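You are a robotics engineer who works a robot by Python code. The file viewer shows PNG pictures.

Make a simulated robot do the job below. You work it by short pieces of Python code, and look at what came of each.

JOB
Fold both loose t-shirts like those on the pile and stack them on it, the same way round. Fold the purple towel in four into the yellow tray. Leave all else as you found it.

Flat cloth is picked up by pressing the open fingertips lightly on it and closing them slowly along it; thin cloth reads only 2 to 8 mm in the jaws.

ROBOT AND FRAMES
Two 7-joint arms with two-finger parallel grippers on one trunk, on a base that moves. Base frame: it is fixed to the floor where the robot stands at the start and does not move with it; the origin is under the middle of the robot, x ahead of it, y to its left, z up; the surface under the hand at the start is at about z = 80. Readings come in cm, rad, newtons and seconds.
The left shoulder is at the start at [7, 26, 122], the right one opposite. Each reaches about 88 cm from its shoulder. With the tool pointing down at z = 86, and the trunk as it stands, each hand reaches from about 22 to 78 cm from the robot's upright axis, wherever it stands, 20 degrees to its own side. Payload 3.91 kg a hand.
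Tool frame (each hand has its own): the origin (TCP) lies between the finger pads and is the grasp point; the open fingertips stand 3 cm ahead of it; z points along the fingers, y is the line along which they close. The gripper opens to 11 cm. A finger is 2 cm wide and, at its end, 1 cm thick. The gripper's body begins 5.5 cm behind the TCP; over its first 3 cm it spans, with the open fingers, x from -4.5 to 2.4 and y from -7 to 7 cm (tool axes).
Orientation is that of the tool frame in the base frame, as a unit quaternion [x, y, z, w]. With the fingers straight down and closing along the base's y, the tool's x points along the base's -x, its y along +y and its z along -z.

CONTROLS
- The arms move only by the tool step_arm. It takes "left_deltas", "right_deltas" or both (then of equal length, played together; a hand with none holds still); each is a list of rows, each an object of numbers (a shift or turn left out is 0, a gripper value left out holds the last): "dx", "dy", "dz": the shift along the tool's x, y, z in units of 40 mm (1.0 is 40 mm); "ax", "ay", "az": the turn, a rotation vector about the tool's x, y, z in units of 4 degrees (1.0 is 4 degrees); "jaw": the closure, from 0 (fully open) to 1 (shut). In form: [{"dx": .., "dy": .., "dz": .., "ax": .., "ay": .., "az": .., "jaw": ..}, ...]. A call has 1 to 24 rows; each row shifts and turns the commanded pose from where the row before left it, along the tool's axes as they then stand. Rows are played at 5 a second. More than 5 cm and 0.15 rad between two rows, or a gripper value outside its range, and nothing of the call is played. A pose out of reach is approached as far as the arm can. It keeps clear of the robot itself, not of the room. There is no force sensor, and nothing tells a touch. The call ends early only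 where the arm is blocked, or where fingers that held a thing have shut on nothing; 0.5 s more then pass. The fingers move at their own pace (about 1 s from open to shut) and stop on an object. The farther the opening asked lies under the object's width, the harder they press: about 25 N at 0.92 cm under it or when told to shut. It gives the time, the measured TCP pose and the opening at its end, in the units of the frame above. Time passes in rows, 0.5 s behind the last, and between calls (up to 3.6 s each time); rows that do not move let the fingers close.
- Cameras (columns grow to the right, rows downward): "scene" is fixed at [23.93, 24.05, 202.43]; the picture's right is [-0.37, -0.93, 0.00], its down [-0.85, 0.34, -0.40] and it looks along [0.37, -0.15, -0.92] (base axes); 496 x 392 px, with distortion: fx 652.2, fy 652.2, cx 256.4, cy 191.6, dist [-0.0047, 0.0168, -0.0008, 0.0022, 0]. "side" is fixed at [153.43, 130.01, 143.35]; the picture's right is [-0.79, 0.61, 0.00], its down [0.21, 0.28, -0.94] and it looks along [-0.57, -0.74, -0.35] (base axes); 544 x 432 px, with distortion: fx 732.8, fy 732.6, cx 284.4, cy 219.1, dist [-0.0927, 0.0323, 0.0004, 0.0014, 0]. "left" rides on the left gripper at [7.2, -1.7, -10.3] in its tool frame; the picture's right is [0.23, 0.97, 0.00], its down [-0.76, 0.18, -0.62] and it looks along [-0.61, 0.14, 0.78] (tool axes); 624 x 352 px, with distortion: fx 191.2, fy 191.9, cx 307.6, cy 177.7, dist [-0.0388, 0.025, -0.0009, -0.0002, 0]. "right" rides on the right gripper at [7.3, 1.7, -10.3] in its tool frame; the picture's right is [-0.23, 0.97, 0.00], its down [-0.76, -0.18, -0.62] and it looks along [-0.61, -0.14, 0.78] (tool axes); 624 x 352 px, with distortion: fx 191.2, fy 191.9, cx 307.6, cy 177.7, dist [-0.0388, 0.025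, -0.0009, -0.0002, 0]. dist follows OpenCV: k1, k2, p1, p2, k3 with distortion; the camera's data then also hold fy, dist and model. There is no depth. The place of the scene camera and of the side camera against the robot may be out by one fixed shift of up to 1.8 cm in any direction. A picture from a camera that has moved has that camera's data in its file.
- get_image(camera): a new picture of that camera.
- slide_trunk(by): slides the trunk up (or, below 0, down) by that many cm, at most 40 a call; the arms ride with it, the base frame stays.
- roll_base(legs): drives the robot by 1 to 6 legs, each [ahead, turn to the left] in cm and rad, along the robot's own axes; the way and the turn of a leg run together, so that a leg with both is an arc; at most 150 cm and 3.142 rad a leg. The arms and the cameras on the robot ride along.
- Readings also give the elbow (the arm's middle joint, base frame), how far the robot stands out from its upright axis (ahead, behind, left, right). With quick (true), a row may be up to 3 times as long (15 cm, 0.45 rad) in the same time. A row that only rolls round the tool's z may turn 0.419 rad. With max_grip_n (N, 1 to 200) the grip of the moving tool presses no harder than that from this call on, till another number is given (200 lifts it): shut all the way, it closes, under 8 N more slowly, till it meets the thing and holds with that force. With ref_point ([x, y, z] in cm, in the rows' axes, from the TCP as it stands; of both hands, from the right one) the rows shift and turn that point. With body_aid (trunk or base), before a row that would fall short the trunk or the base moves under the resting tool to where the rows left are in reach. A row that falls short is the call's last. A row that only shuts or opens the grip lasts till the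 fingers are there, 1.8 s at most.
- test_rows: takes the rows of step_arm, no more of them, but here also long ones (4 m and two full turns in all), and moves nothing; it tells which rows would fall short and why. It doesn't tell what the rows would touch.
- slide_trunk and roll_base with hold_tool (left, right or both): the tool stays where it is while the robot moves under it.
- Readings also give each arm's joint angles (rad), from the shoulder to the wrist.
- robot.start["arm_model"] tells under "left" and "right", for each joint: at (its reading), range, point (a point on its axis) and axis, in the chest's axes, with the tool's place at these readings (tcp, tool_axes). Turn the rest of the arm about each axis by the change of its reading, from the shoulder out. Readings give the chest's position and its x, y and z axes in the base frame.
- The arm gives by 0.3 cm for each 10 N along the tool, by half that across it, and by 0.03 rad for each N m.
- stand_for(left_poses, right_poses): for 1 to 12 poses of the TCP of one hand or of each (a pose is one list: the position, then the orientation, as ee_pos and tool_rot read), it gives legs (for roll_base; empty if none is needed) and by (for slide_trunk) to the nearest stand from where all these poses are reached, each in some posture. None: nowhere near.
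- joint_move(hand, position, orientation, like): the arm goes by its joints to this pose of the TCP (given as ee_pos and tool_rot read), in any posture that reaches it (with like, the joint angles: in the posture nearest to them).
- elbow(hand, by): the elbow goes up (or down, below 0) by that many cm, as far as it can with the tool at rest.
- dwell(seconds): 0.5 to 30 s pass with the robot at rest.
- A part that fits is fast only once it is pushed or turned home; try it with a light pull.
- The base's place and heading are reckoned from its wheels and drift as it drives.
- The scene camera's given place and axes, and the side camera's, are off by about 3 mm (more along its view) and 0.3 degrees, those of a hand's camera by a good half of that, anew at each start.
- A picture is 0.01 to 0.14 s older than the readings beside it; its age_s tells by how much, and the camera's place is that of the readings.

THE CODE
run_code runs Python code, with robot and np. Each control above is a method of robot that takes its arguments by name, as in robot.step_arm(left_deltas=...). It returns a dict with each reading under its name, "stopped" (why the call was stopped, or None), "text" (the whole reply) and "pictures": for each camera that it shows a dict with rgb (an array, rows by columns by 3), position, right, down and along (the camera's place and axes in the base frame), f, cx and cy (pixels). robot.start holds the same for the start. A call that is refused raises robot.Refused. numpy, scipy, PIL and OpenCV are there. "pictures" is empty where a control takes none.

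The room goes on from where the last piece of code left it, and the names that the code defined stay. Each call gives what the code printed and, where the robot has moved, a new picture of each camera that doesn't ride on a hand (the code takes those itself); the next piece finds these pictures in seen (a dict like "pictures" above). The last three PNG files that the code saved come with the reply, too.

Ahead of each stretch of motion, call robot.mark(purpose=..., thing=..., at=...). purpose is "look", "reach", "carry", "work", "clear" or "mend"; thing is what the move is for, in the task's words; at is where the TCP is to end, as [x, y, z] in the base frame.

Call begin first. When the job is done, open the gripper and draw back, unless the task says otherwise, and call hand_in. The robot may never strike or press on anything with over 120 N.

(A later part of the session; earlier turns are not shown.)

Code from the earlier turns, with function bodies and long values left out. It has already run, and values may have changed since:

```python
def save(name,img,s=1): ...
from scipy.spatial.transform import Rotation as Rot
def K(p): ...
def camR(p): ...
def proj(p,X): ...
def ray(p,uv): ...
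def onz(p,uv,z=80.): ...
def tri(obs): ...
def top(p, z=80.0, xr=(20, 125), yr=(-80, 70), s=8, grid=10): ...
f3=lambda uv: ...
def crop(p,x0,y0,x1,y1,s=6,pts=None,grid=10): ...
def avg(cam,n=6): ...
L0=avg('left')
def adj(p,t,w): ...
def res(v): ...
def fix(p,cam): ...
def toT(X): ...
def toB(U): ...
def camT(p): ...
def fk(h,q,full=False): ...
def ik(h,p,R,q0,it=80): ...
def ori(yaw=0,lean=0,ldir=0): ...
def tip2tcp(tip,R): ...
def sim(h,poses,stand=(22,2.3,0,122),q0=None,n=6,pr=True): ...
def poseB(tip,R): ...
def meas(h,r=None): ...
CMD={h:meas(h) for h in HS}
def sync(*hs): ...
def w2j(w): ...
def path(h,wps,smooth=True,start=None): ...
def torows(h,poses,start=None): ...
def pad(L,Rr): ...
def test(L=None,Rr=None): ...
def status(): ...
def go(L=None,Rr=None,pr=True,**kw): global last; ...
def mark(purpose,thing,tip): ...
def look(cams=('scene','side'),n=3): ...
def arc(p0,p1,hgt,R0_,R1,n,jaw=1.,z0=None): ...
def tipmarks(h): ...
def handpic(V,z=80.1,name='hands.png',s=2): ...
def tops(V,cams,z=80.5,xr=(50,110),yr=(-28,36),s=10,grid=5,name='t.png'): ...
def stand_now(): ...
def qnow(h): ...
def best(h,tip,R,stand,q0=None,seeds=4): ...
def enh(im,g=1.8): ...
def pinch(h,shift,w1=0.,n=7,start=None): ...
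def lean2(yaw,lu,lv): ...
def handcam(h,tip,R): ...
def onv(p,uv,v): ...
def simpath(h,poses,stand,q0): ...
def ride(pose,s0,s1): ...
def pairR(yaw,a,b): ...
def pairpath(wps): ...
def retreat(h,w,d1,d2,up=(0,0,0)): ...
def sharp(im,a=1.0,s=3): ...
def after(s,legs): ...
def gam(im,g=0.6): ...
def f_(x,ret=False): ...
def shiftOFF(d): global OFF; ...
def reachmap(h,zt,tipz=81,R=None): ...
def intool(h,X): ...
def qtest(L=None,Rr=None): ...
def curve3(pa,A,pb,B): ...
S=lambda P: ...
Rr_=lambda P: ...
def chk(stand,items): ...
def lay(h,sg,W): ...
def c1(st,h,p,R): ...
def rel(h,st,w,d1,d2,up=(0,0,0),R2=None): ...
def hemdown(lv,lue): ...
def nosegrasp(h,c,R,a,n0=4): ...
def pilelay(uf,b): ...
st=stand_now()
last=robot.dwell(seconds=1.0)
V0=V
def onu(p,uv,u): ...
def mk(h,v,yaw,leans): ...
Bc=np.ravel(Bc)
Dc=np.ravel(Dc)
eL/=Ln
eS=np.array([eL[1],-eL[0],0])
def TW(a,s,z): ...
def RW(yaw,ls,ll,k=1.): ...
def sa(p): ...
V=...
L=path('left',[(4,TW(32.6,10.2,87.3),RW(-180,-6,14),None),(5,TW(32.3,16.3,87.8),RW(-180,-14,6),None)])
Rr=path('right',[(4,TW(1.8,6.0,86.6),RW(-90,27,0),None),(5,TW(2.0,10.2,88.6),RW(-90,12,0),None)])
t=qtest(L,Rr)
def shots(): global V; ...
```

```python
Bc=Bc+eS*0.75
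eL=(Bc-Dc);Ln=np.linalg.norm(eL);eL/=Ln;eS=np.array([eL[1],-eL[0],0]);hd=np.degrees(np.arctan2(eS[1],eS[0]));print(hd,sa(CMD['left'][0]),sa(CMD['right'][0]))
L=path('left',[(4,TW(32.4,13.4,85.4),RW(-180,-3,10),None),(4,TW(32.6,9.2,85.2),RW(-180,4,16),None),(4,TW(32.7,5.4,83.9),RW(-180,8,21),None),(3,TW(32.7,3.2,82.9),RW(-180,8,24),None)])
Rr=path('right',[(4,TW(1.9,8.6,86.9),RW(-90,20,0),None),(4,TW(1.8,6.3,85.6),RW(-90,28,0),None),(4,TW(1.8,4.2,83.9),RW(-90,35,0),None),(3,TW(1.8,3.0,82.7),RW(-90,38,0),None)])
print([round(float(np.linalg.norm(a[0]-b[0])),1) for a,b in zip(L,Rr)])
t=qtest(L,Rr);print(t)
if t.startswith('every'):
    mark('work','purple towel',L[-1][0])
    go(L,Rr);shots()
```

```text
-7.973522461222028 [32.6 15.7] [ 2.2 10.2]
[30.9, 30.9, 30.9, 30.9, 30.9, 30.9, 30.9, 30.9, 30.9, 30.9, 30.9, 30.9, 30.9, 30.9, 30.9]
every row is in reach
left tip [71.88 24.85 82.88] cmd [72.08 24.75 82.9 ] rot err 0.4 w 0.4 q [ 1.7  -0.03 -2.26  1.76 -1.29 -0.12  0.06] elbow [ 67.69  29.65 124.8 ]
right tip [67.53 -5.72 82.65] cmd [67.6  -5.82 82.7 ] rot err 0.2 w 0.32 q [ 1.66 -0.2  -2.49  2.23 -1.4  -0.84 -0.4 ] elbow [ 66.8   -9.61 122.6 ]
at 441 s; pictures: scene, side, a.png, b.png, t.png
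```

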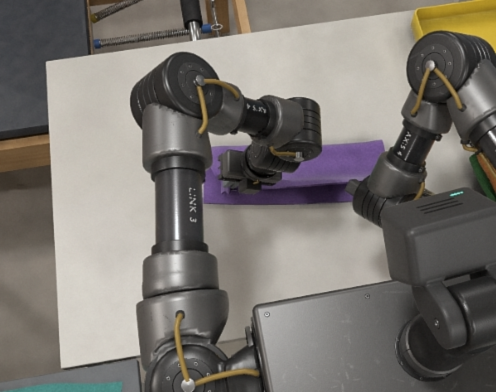

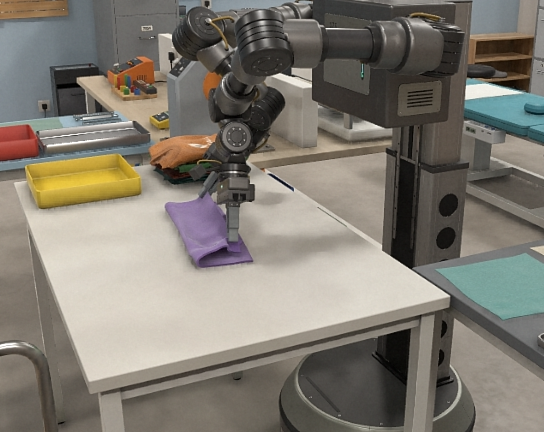

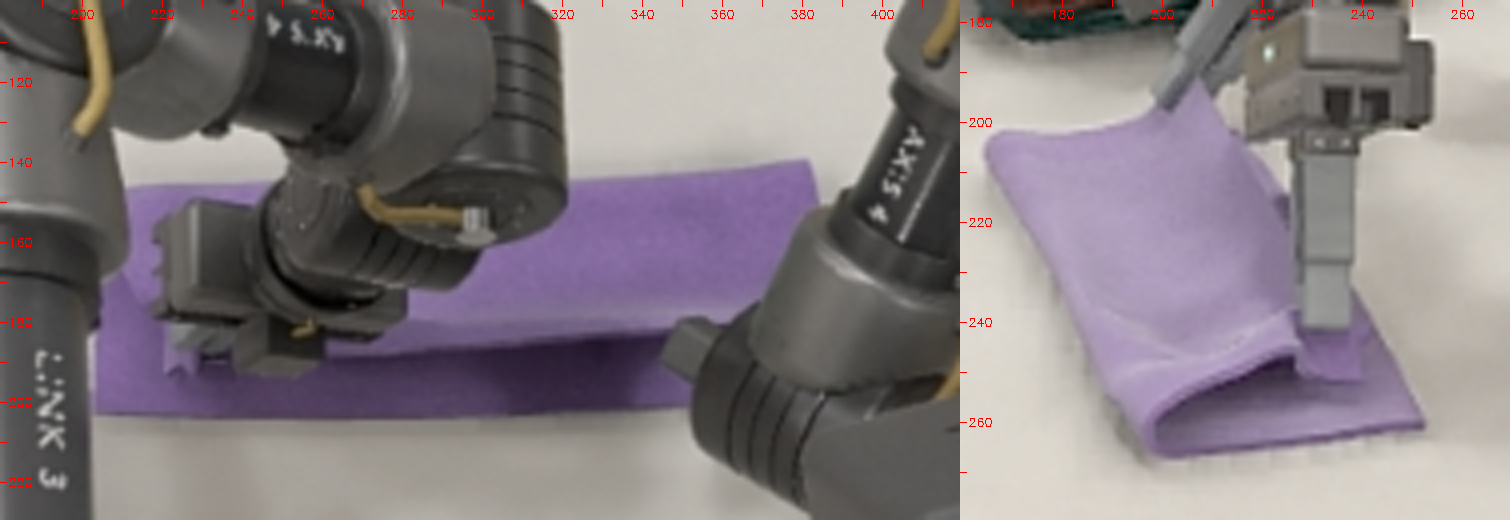

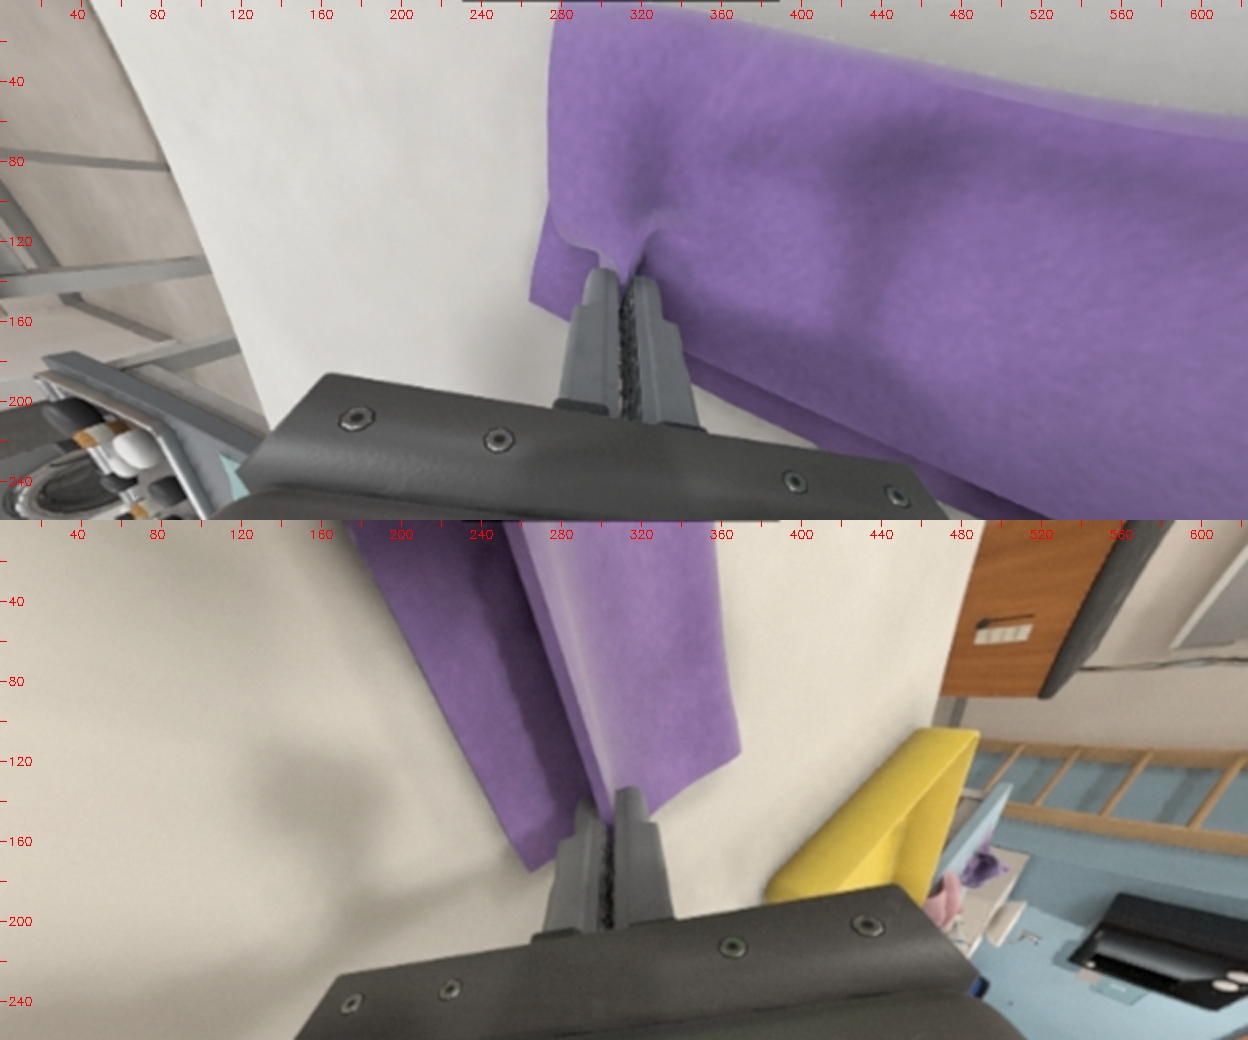

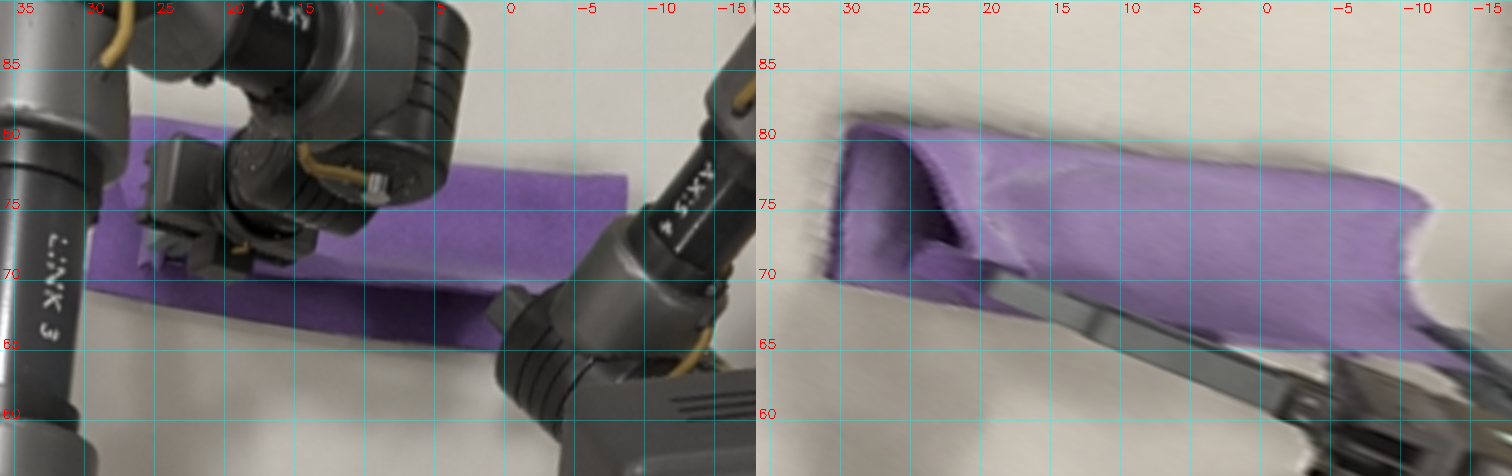

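```python
for nm,a,b in [('A',(239.7,251.5),(221,193.8)),('edge',(246,238.5),(227.5,194))]:
    X,r=tri([(V['side'],a),(V['scene'],b)]);print(nm,np.round(X,2),sa(X),r)
print(sa(meas('left')[0]),meas('left')[0])
print('B',sa(onz(V['scene'],(203.5,202.5),80.3)),sa(onz(V['side'],(252.5,260.5),80.3)),sa(onz(V['left'],(264,150),80.3)),'D',sa(onz(V['right'],(264.5,175.5),80.3)))
save('a.png',np.hstack([crop(gam(V['scene']['rgb'],0.7),200,165,250,210,12,grid=5),crop(gam(V['side']['rgb'],0.7),210,222,260,267,12,grid=5)]))
```

```text
A [70.85 26.08 80.89] [33.8  1.8] [0.17 0.17]
edge [69.25 25.01 83.31] [32.6  0.4] [0.15 0.15]
[32.8  3. ] [71.88 24.85 82.88]
B [37.5  0.1] [37.7  0.2] [38.  -0.1] D [-0.1 -0.5]
at 441 s; pictures: a.png
```

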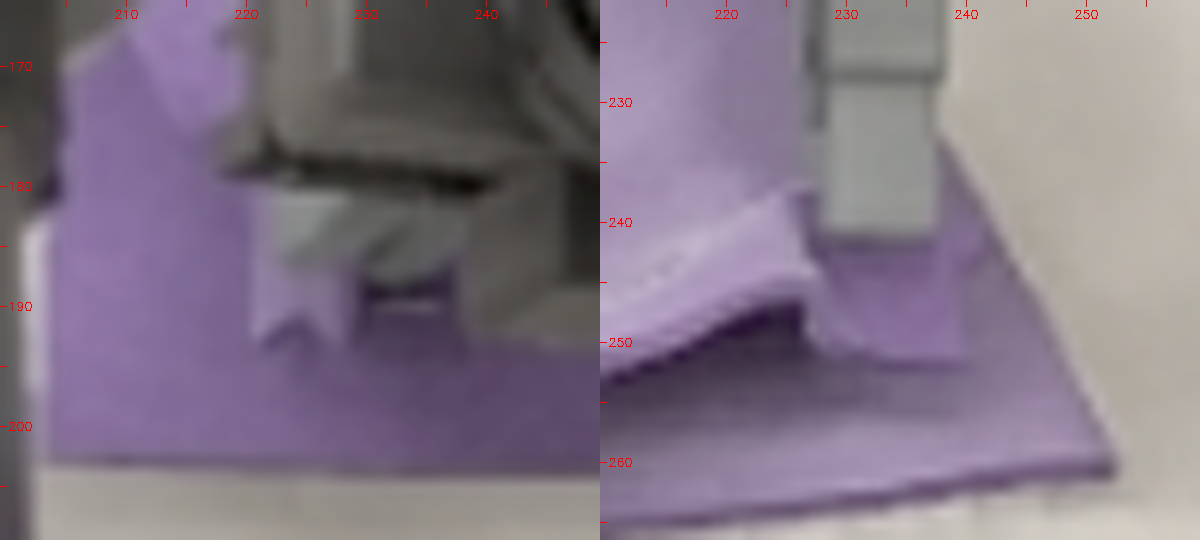

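```python
L=path('left',[(4,TW(31.4,2.7,81.6),RW(-180,4,24),None),(4,TW(32.55,2.3,81.1),RW(-180,0,9),None),(3,TW(32.7,2.3,80.7),RW(-180,0,0),None)])
Rr=path('right',[(6,TW(1.8,2.15,81.35),RW(-90,38,0),None)])
Rr+=[Rr[-1]]*(len(L)-len(Rr))
t=qtest(L,Rr);print(t)
if t.startswith('every'):
    mark('work','purple towel',L[-1][0])
    go(L,Rr)
    V=look(('scene','side','left'),2)
    save('a.png',np.hstack([crop(gam(V['scene']['rgb'],0.7),195,150,265,215,9,grid=5),crop(gam(V['side']['rgb'],0.7),190,210,262,275,9,grid=5)]))
    save('b.png',crop(gam(V['left']['rgb'],0.8),200,20,440,220,4))
```

```text
every row is in reach
left tip [70.96 24.96 80.88] cmd [71.19 24.87 80.7 ] rot err 0.7 w 0.4 q [ 1.66  0.31 -2.16  1.79 -1.   -0.05 -0.27] elbow [ 66.91  42.37 123.3 ]
right tip [66.65 -5.61 81.36] cmd [66.76 -5.71 81.35] rot err 0.3 w 0.32 q [ 1.61 -0.23 -2.52  2.22 -1.42 -0.86 -0.34] elbow [ 66.47  -8.56 120.9 ]
at 444 s; pictures: scene, side, a.png, b.png
```

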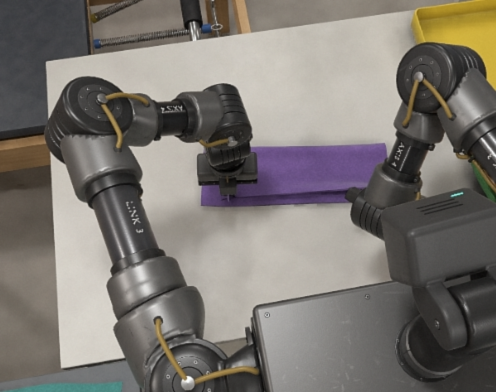

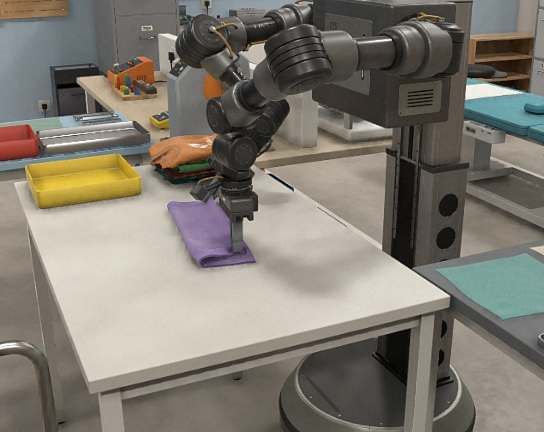

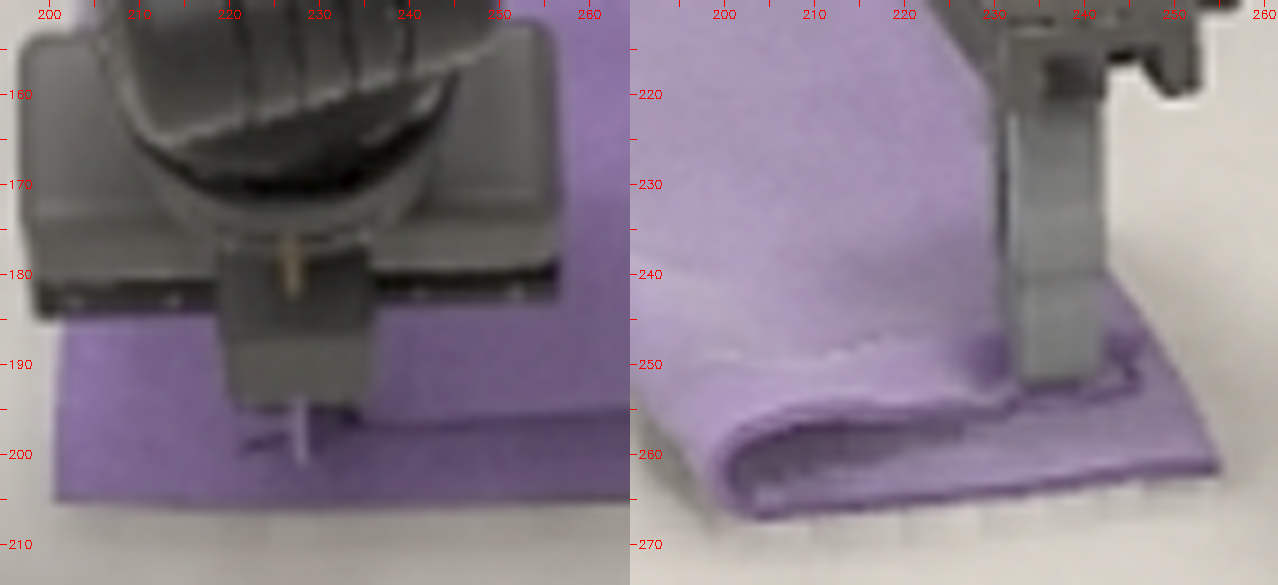

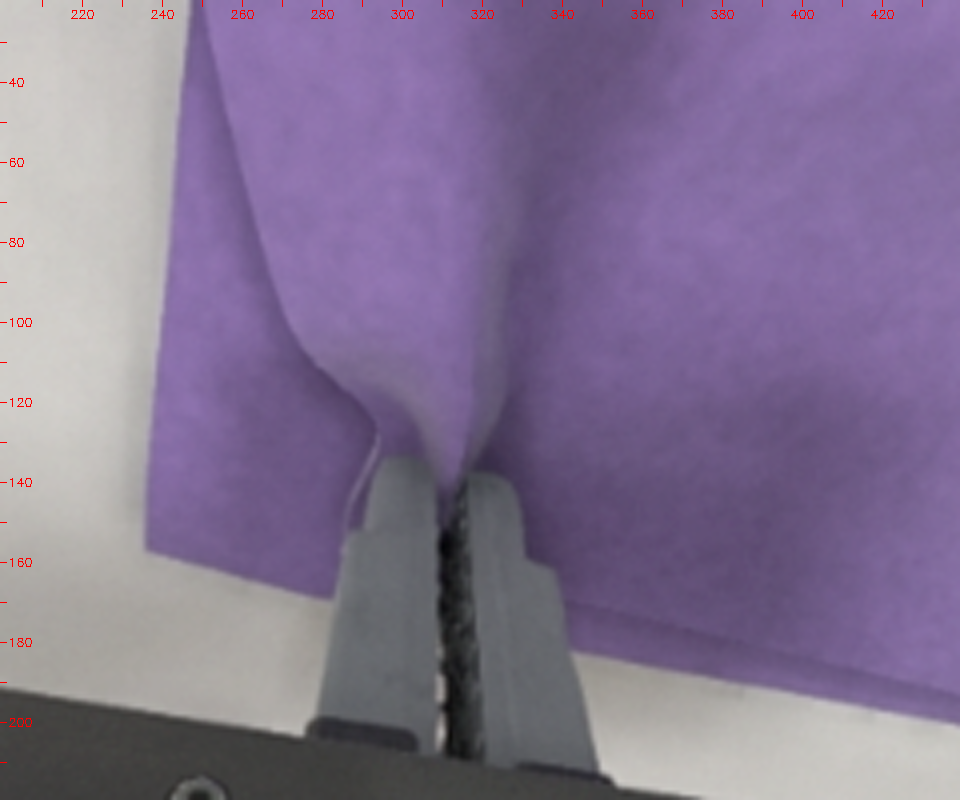

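```python
V=look(('scene','side','left','right'),3)
tops(V,('scene','side','left','right'),z=80.6,xr=(60,84),yr=(-12,34),s=17,grid=2)
for c,uvs in [('scene',[(200.5,205),(230,206),(260,205.7),(300,205),(340,203)])]:
    print([sa(onz(V[c],uv,80.3)).tolist() for uv in uvs])
print([sa(onz(V['scene'],uv,80.9)).tolist() for uv in [(221.5,199.5),(240,197),(260,195.3)]])
```

```text
[[38.1, -0.5], [32.1, -0.8], [26.1, -0.9], [18.1, -1.0], [10.0, -0.8]]
[[33.8, 0.4], [30.1, 0.8], [26.1, 1.1]]
at 444 s; pictures: t.png
```

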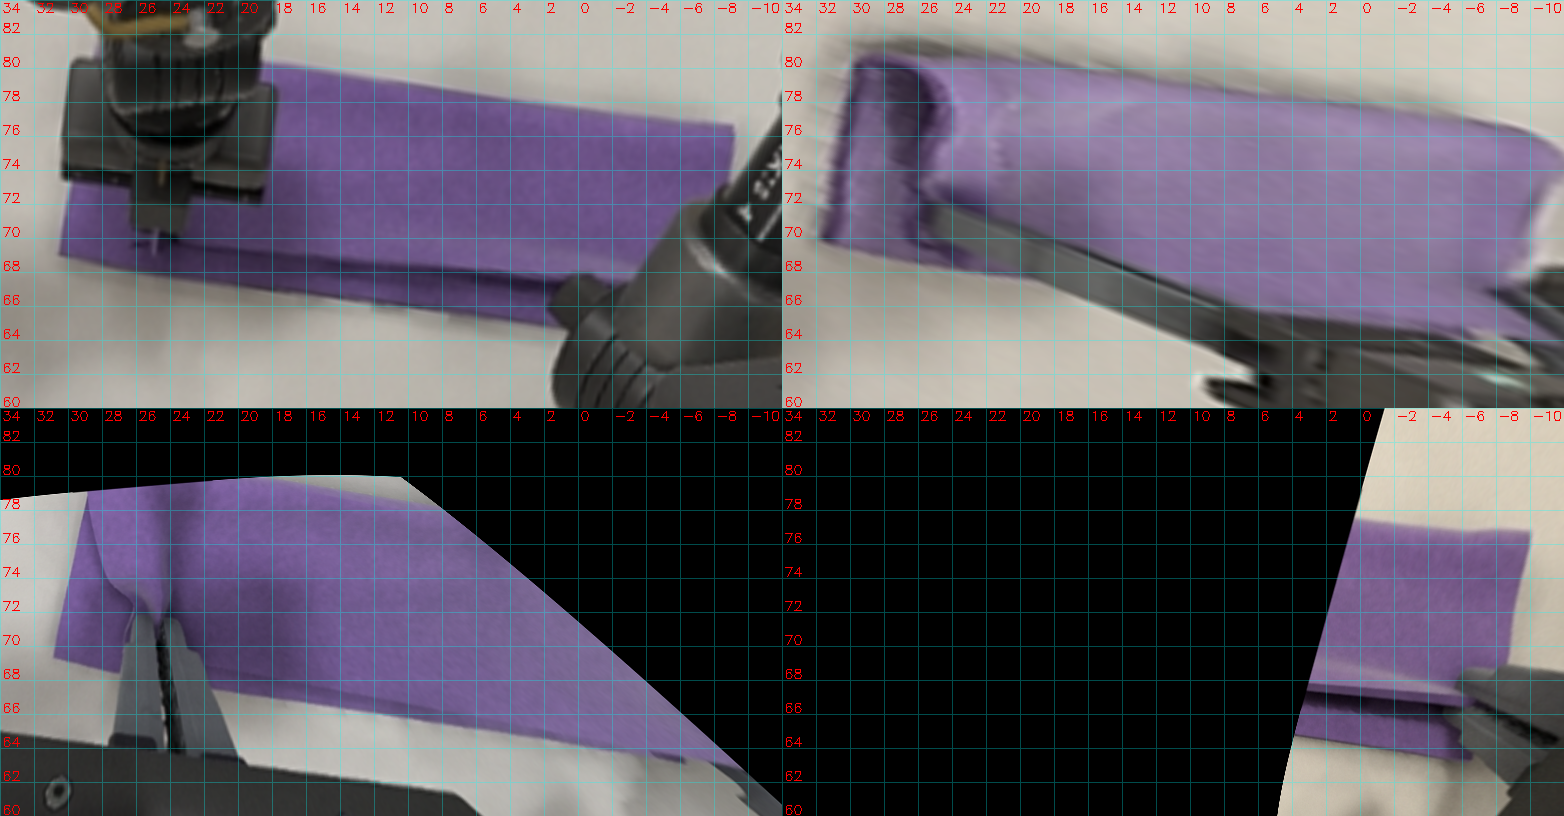

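```python
R0=RW(-180,0,0)
L=path('left',[(2,TW(32.7,2.0,81.5),None,None),(2,TW(32.7,1.3,81.4),None,None),(2,TW(32.7,1.25,80.78),None,None)])
p=L[-1][0]
n=8;w0,w1=0.4,4.2
L+=[(p+eL*((w1-w0)*i/n)/2,R0,w2j(w0+(w1-w0)*i/n)) for i in range(1,n+1)]
L+=[L[-1]]
L+=path('left',[(2,L[-1][0]+[0,0,1.5],None,None),(4,L[-1][0]+[0,2,8],None,None)],start=L[-1])
RRr=RW(-90,38,0)
Rr=path('right',[(5,TW(1.8,1.65,81.35),None,None)])
Rr+=[Rr[-1]]*(15-len(Rr))
yax=RRr[:,1]*np.sign(RRr[2,1]);q=Rr[-1][0]+yax*0.65
Rr+=path('right',[(3,q,None,1.7),(4,q-RRr[:,2]*3.0-eS*0.4,None,2.0),(4,q-RRr[:,2]*3.0-eS*0.6+[0,0,5],RW(-90,28,0),2.6)],start=Rr[-1])
t=qtest(L,Rr);print(t,len(L),len(Rr))
if t.startswith('every'):
    mark('work','purple towel',p)
    go(L[:15],Rr[:15],pr=False)
    mark('clear','purple towel',L[-1][0])
    go(L[15:],Rr[15:])
    V=look(('scene','side','left','right'),3)
    save('a.png',np.hstack([crop(gam(V['scene']['rgb'],0.8),180,100,420,230,4),crop(gam(V['side']['rgb'],0.7),160,176,270,280,5)]))
    save('b.png',np.vstack([crop(gam(V['left']['rgb'],0.8),0,0,624,260,2,grid=20),crop(gam(V['right']['rgb'],0.8),0,0,624,260,2,grid=20)]))
    tops(V,('scene','side','left','right'),z=80.6,xr=(60,84),yr=(-12,34),s=17,grid=2)
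```

```text
every row is in reach 21 26
left tip [70.12 29.03 88.7 ] cmd [70.42 28.9  88.78] rot err 0.5 w 4.22 q [ 1.82  0.45 -2.13  1.96 -1.07  0.03 -0.25] elbow [ 64.6   47.39 129.4 ]
right tip [64.29 -5.26 89.13] cmd [64.35 -5.37 89.11] rot err 0.2 w 2.44 q [ 1.86 -0.08 -2.29  2.41 -1.27 -0.59 -0.55] elbow [ 66.52 -13.56 131.1 ]
Traceback (most recent call last):
  File "code178", line 19, in <module>
    V=look(('scene','side','left','right'),3)
  File "code10", line 78, in look
    p=camT(fix(avg(c,n),c))
           ~~~^^^^^^^^^^^^
  File "code5", line 51, in fix
    M=camR(p).T@camR(ref)
                ~~~~^^^^^
  File "code2", line 5, in camR
    R=np.array([p['right'],p['down'],p['along']],float)
                ~^^^^^^^^^
IndexError: only integers, slices (`:`), ellipsis (`...`), numpy.newaxis (`None`) and integer or boolean arrays are valid indices
at 450 s; pictures: scene, side
```

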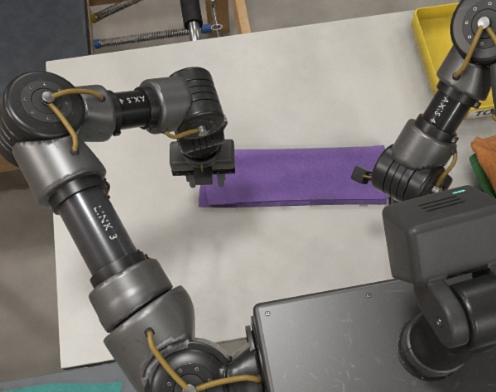

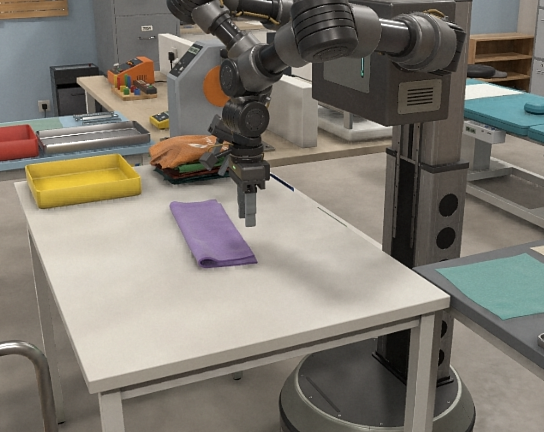

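```python
import linecache
pics=robot.start.get('pictures',{});print(list(pics))
if 'right' in pics: R0=pics['right']
else:
    Rt=Rot.from_quat(robot.start['right_tool_rot']).as_matrix()
    pr=robot.get_image(camera='right');pp=pr['pictures']['right'];Rn=Rot.from_quat(last['right_tool_rot']).as_matrix()
    R0={k:Rt@Rn.T@np.array(pp[k]) for k in ('right','down','along')}
if 'left' in pics: print(np.round(camR(pics['left'])-camR(L0),4))
V=look(('scene','side','left','right'),3)
save('a.png',np.hstack([crop(gam(V['scene']['rgb'],0.8),180,100,420,230,4),crop(gam(V['side']['rgb'],0.7),160,176,270,280,5)]))
save('b.png',np.vstack([crop(gam(V['left']['rgb'],0.8),0,0,624,260,2,grid=20),crop(gam(V['right']['rgb'],0.8),0,0,624,260,2,grid=20)]))
tops(V,('scene','side','left','right'),z=80.6,xr=(60,84),yr=(-12,34),s=17,grid=2)
```

```text
['scene', 'right', 'left', 'side']
[[0. 0. 0.]
 [0. 0. 0.]
 [0. 0. 0.]]
at 450 s; pictures: a.png, b.png, t.png
```

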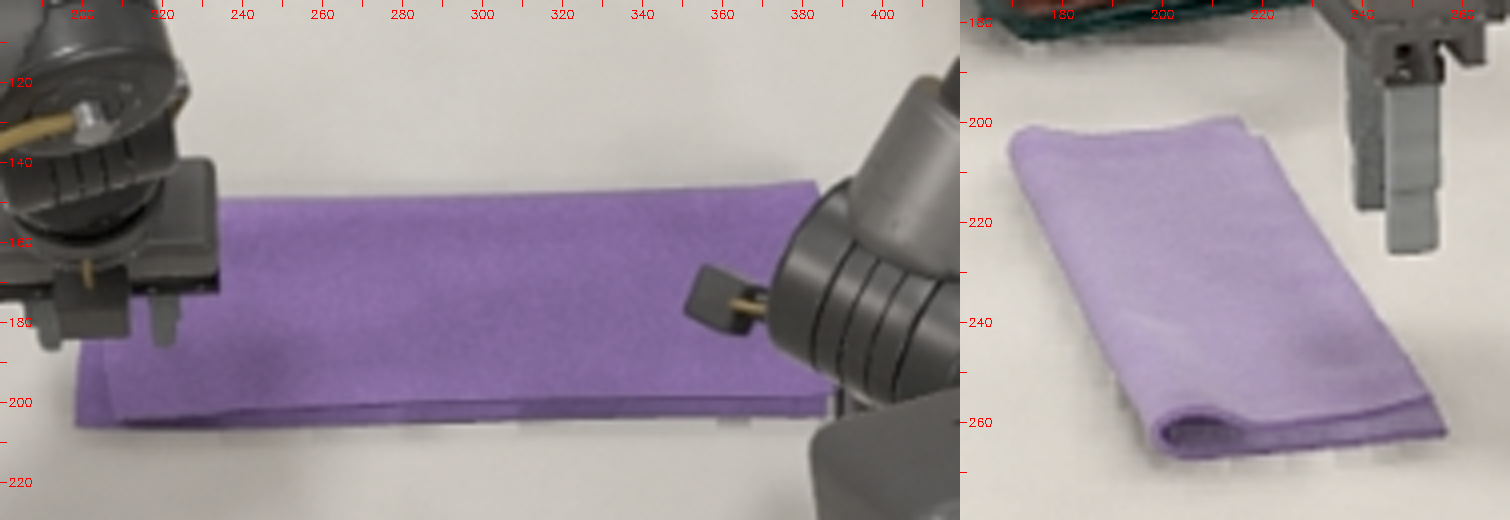

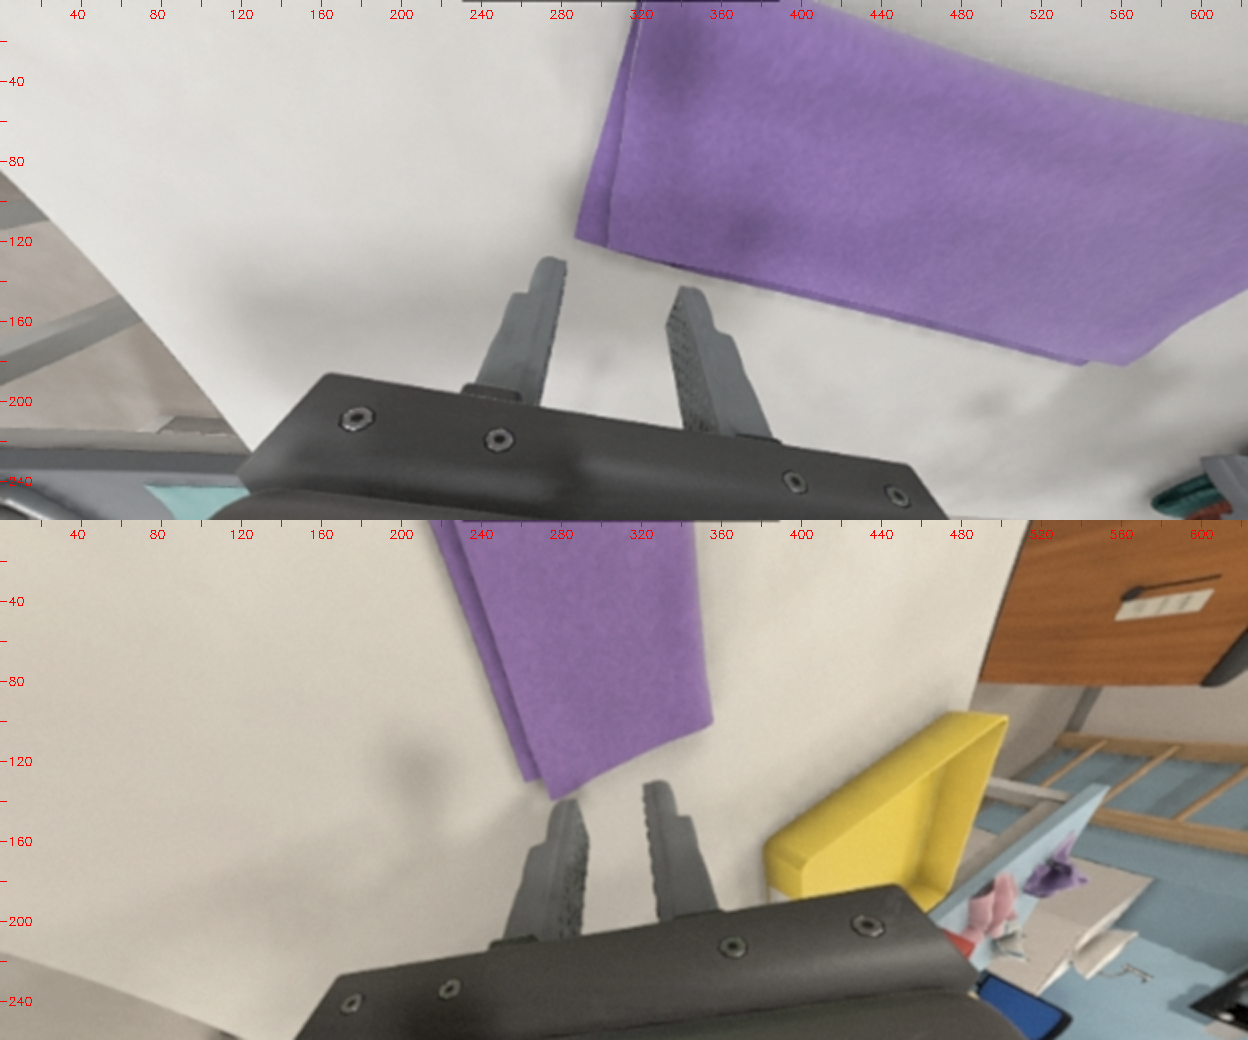

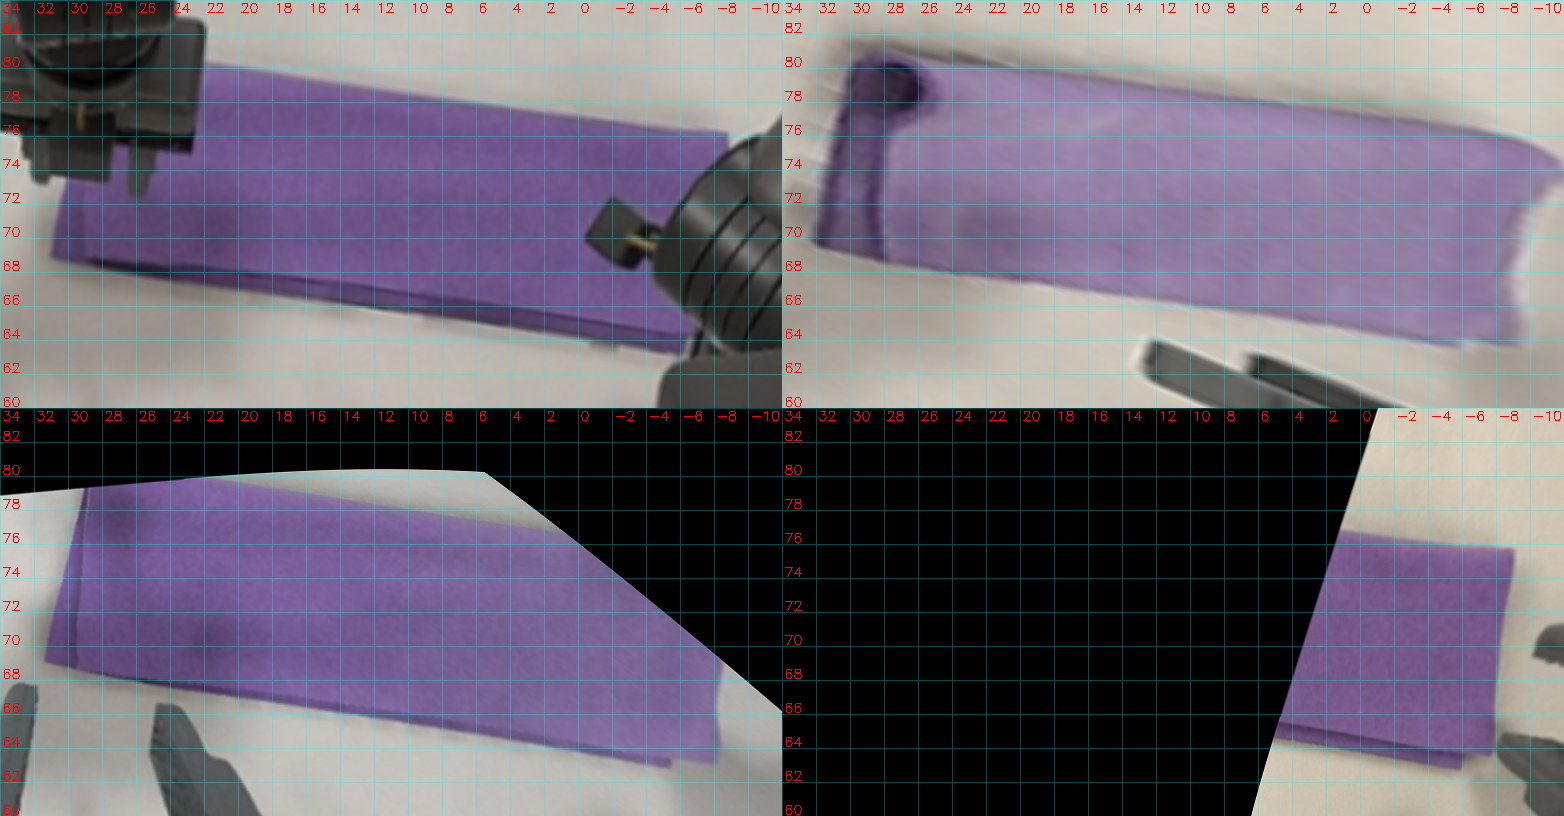

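```python
cs={'B':[('scene',(198.5,206.3),80.3),('left',(287,118),80.3)],'A':[('scene',(208.5,204.5),80.7),('left',(303,122.5),80.7)],
    'D':[('scene',(386,203.3),80.3),('right',(262,130.5),80.3)],'C':[('right',(276,139.5),80.8)],
    'nR':[('scene',(383,145),81.0),('right',(356,100.5),81.0)],'n2':[('scene',(300,148),81.0)],'n3':[('scene',(236,149.2),81.0)],'e':[('scene',(300,205.3),80.3)]}
K={}
for k,o in cs.items():
    ps=[np.ravel(onz(V[c],uv,z)) for c,uv,z in o];K[k]=np.mean(ps,0);print(k,np.round(ps,1).tolist())
dl=(K['B']-K['D'])+(K['A']-K['C'])+(K['n3']-K['nR']);dl[2]=0;eL=dl/np.linalg.norm(dl);eS=np.array([eL[1],-eL[0],0]);hd=np.degrees(np.arctan2(eS[1],eS[0]));Dc=K['D']
print(hd,{k:sa(p).tolist() for k,p in K.items()})
save('a.png',np.hstack([crop(V['side']['rgb'],15,140,155,220,7),crop(V['scene']['rgb'],400,0,496,140,4)]))
save('b.png',np.hstack([top(S0T if 'S0T' in globals() else V0['scene'],84.8,xr=(72,112),yr=(-55,-15),s=16,grid=2),top(V['side'],84.8,xr=(72,112),yr=(-55,-15),s=16,grid=2)]))
```

```text
Traceback (most recent call last):
  File "code181", line 6, in <module>
    ps=[np.ravel(onz(V[c],uv,z)) for c,uv,z in o];K[k]=np.mean(ps,0);print(k,np.round(ps,1).tolist())
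                 ~~~^^^^^^^^^^^
  File "code2", line 25, in onz
    d=ray(p,uv); t=(z-p['position'][2])/d[:,2]
  File "code2", line 21, in ray
    n=cv2.undistortPointsIter(uv,K(p),np.array(p['dist'],float),None,None,(cv2.TERM_CRITERIA_COUNT|cv2.TERM_CRITERIA_EPS,100,1e-9)).reshape(-1,2)
                                 ~^^^
TypeError: 'dict' object is not callable
at 450 s; pictures: none, as the robot has not moved
```

```python
import ast
src=''.join(linecache.cache['code2'][2]);tree=ast.parse(src)
for nd in tree.body:
    if isinstance(nd,ast.FunctionDef) and nd.name=='K':
        print(ast.get_source_segment(src,nd));exec(ast.get_source_segment(src,nd),globals())
    elif isinstance(nd,ast.Assign) and getattr(nd.targets[0],'id','')=='K':
        print(ast.get_source_segment(src,nd));exec(ast.get_source_segment(src,nd),globals())
# globals that the helpers read
import types
used=set()
def names(co):
    s=set(co.co_names)
    for c_ in co.co_consts:
        if isinstance(c_,types.CodeType): s|=names(c_)
    return s
for k_,f_ in list(globals().items()):
    if isinstance(f_,types.FunctionType) and f_.__code__.co_filename.startswith('code'): used|=names(f_.__code__)
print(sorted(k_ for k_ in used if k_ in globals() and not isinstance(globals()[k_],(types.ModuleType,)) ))
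PT={}
for k,o in cs.items():
    ps=[np.ravel(onz(V[c],uv,z)) for c,uv,z in o];PT[k]=np.mean(ps,0);print(k,np.round(ps,1).tolist())
dl=(PT['B']-PT['D'])+(PT['A']-PT['C'])+(PT['n3']-PT['nR']);dl[2]=0;eL=dl/np.linalg.norm(dl);eS=np.array([eL[1],-eL[0],0]);hd=np.degrees(np.arctan2(eS[1],eS[0]));Dc=PT['D']
print(hd,{k:sa(p).tolist() for k,p in PT.items()})
save('a.png',np.hstack([crop(V['side']['rgb'],15,140,155,220,7),crop(V['scene']['rgb'],400,0,496,140,4)]))
save('b.png',np.hstack([top(V0['scene'],84.8,xr=(72,112),yr=(-55,-15),s=16,grid=2),top(V['side'],84.8,xr=(72,112),yr=(-55,-15),s=16,grid=2)]))
```

```text
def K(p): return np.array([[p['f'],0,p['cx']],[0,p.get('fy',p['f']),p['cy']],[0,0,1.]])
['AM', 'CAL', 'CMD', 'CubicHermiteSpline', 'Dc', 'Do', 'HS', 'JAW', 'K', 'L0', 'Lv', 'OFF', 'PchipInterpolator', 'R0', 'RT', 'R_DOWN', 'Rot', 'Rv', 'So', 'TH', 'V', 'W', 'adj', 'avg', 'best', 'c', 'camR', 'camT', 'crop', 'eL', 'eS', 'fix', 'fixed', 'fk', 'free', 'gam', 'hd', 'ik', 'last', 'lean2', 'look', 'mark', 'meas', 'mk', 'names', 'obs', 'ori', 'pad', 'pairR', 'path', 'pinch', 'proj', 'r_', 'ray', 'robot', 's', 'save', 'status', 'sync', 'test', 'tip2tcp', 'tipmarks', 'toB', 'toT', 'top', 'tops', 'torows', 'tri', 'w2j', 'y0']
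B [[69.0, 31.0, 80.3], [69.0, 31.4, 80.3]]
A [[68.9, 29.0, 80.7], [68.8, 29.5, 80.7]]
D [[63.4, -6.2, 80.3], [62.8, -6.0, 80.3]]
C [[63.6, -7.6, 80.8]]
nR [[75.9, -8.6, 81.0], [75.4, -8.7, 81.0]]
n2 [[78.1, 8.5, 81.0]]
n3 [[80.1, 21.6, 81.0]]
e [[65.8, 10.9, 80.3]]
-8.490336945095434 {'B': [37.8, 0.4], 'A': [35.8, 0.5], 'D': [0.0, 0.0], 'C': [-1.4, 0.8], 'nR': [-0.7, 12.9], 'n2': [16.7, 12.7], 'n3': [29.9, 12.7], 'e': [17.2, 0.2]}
at 450 s; pictures: a.png, b.png
```

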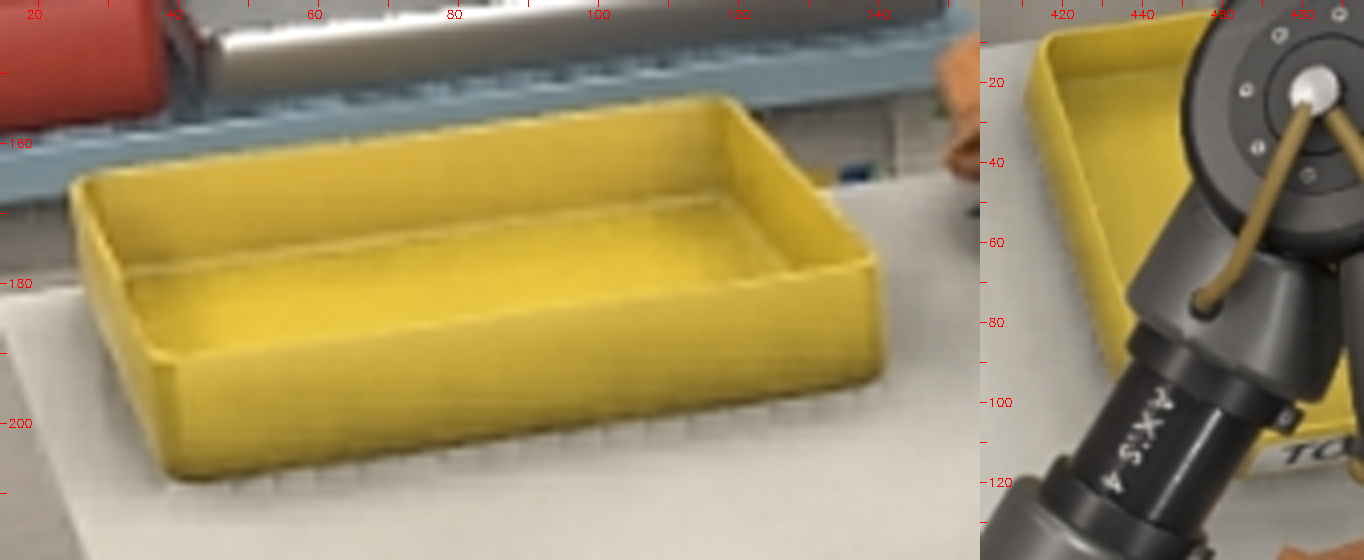

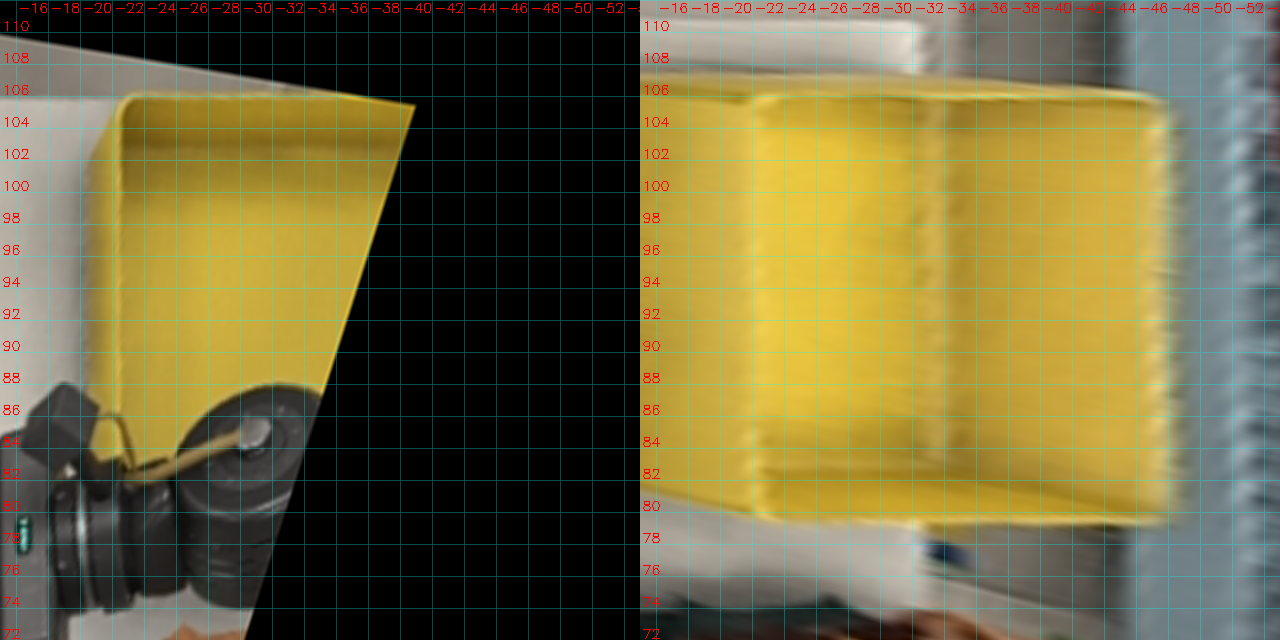

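```python
st=stand_now()
opts={
 'to+v':[((92.7,-50,101),lean2(-180,0,-15)),((92.7,-42,97),lean2(-180,0,-22)),((92.7,-34,90),lean2(-180,0,-30)),((92.7,-29,82),lean2(-180,0,-35))],
 'to-v':[((92.7,-20,101),lean2(-180,10,10)),((92.7,-28,97),lean2(-180,5,20)),((92.7,-36,90),lean2(-180,0,28)),((92.7,-41,82),lean2(-180,0,32))],
 'to-u':[((108,-35,101),lean2(-270,30,0)),((100,-35,97),lean2(-270,32,0)),((92,-35,90),lean2(-270,34,0)),((87,-35,82),lean2(-270,35,0))],
 'to-u2':[((108,-35,101),lean2(-90,30,0)),((100,-35,97),lean2(-90,32,0)),((92,-35,90),lean2(-90,34,0)),((87,-35,82),lean2(-90,35,0))]}
for legs in ([[0,0]],[[8,0]],[[11.5,0]],[[12,-0.2]],[[8,-0.6],[6,0.6]],[[0,-0.9],[18,0],[0,0.9]]):
    s2=after(st,legs)
    print(legs,np.round(s2,1),{k:[c1(s2,'right',np.array(p,float),R) for p,R in o] for k,o in opts.items()})
```

```text
[[0, 0]] [ 22.2   8.7  -0.1 122.4] {'to+v': [5.2, 2.3, 1.6, 3.3], 'to-v': [0.0, 0.0, 3.5, 6.8], 'to-u': [2.6, 0.0, 0.0, 0.0], 'to-u2': [2.6, 0.0, 0.0, 0.0]}
[[8, 0]] [ 30.2   8.7  -0.1 122.4] {'to+v': [0.0, 0.0, 0.0, 0.0], 'to-v': [0.0, 0.0, 0.0, 0.2], 'to-u': [0.0, 0.0, 0.0, 0.0], 'to-u2': [0.0, 0.0, 0.0, 0.0]}
[[11.5, 0]] [ 33.7   8.7  -0.1 122.4] {'to+v': [0.0, 0.0, 0.0, 0.0], 'to-v': [0.0, 0.0, 0.0, 0.0], 'to-u': [0.0, 0.0, 0.0, 0.0], 'to-u2': [0.0, 0.0, 0.0, 0.0]}
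[[12, -0.2]] [ 34.1   7.5 -11.6 122.4] {'to+v': [0.0, 0.0, 0.0, 0.0], 'to-v': [0.0, 0.0, 0.0, 0.9], 'to-u': [0.0, 0.0, 0.0, 0.0], 'to-u2': [0.0, 0.0, 0.0, 0.0]}
[[8, -0.6], [6, 0.6]] [ 35.3   4.6  -0.1 122.4] {'to+v': [0.0, 0.0, 0.0, 0.0], 'to-v': [0.0, 0.0, 0.0, 0.0], 'to-u': [0.0, 0.0, 0.0, 0.0], 'to-u2': [0.0, 0.0, 0.0, 0.0]}
[[0, -0.9], [18, 0], [0, 0.9]] [ 33.3  -5.4  -0.1 122.4] {'to+v': [0.0, 0.0, 0.0, 0.0], 'to-v': [0.0, 0.0, 0.0, 0.0], 'to-u': [0.0, 0.0, 0.0, 0.0], 'to-u2': [0.0, 0.0, 0.0, 0.0]}
at 450 s; pictures: none, as the robot has not moved
```

```python
Rv_=RW(-180,0,0);tip=TW(18.3,6.3,80.42)
Rr=path('right',[(8,TW(13,5.3,89),RW(-160,7,0),4.4),(4,TW(18.3,6.3,84),Rv_,4.7),(4,tip,None,None)])
Rr+=[Rr[-1]]
L=path('left',[(10,(62,37,100),lean2(-180,0,0),None)])
t=qtest(L,Rr);print(t)
e,el,q=simpath('right',Rr,st,qnow('right'));print(np.round(e.max(),2),np.round(el[[0,7,-1]],1).tolist(),np.round(torows('right',Rr)[1],3))
if t.startswith('every'):
    mark('reach','purple towel',tip)
    go(L,Rr)
    go(None,pinch('right',(0,0),n=9))
    V=look(('scene','side','right'),2)
    save('a.png',np.hstack([crop(gam(V['scene']['rgb'],0.8),180,100,420,230,4),crop(gam(V['side']['rgb'],0.7),160,176,270,280,5)]))
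    save('b.png',crop(gam(V['right']['rgb'],0.8),0,0,624,260,2,grid=20))
```

```text
every row is in reach
0.01 [[65.7, -13.3, 131.6], [66.3, -14.2, 129.4], [66.1, -9.0, 121.0]] [2.26 0.16]
Traceback (most recent call last):
  File "code184", line 9, in <module>
    go(L,Rr)
    ~~^^^^^^
  File "code10", line 61, in go
    assert mx[0]<=4.98*lim and mx[1]<=0.1495*lim,(h,mx)
           ^^^^^^^^^^^^^^^^^^^^^^^^^^^^^^^^^^^^^
AssertionError: ('right', [np.float64(2.2602855405684346), np.float64(0.1596378766437487)])
at 450 s; pictures: scene, side
```

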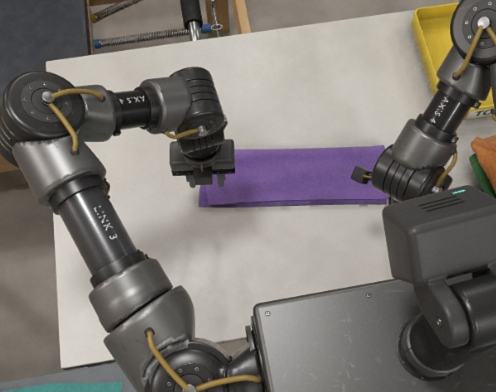

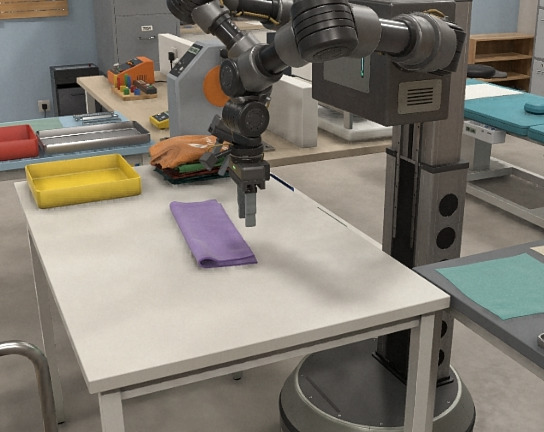

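```python
Rr=path('right',[(9,TW(13,5.3,89),RW(-160,7,0),4.4),(4,TW(18.3,6.3,84),Rv_,4.7),(4,tip,None,None)])
Rr+=[Rr[-1]]
t=qtest(L,Rr);print(t)
if t.startswith('every'):
    mark('reach','purple towel',tip)
    if go(L,Rr): go(None,pinch('right',(0,0),n=9))
    V=look(('scene','side','right'),2)
    save('a.png',np.hstack([crop(gam(V['scene']['rgb'],0.8),180,100,420,230,4),crop(gam(V['side']['rgb'],0.7),160,176,270,280,5)]))
    save('b.png',crop(gam(V['right']['rgb'],0.8),0,0,624,260,2,grid=20))
```

```text
every row is in reach
left tip [61.59 37.1  99.89] cmd [ 62.  37. 100.] rot err 0.7 w 4.22 q [ 2.14  0.75 -2.09  2.38 -1.2   0.19 -0.01] elbow [ 55.66  57.14 137.1 ]
right tip [71.96 11.17 80.67] cmd [72.   11.08 80.42] rot err 0.2 w 4.64 q [ 1.57 -0.15 -2.08  1.36 -1.07  0.1   0.11] elbow [ 66.89 -10.51 121.1 ]
left tip [61.59 37.1  99.9 ] cmd [ 62.  37. 100.] rot err 0.7 w 4.22 q [ 2.15  0.75 -2.09  2.38 -1.2   0.19 -0.01] elbow [ 55.66  57.14 137.1 ]
right tip [72.01 11.17 80.71] cmd [72.   11.08 80.42] rot err 0.3 w 0.84 q [ 1.57 -0.15 -2.08  1.36 -1.07  0.1   0.11] elbow [ 67.01 -10.59 121.1 ]
at 458 s; pictures: scene, side, a.png, b.png
```

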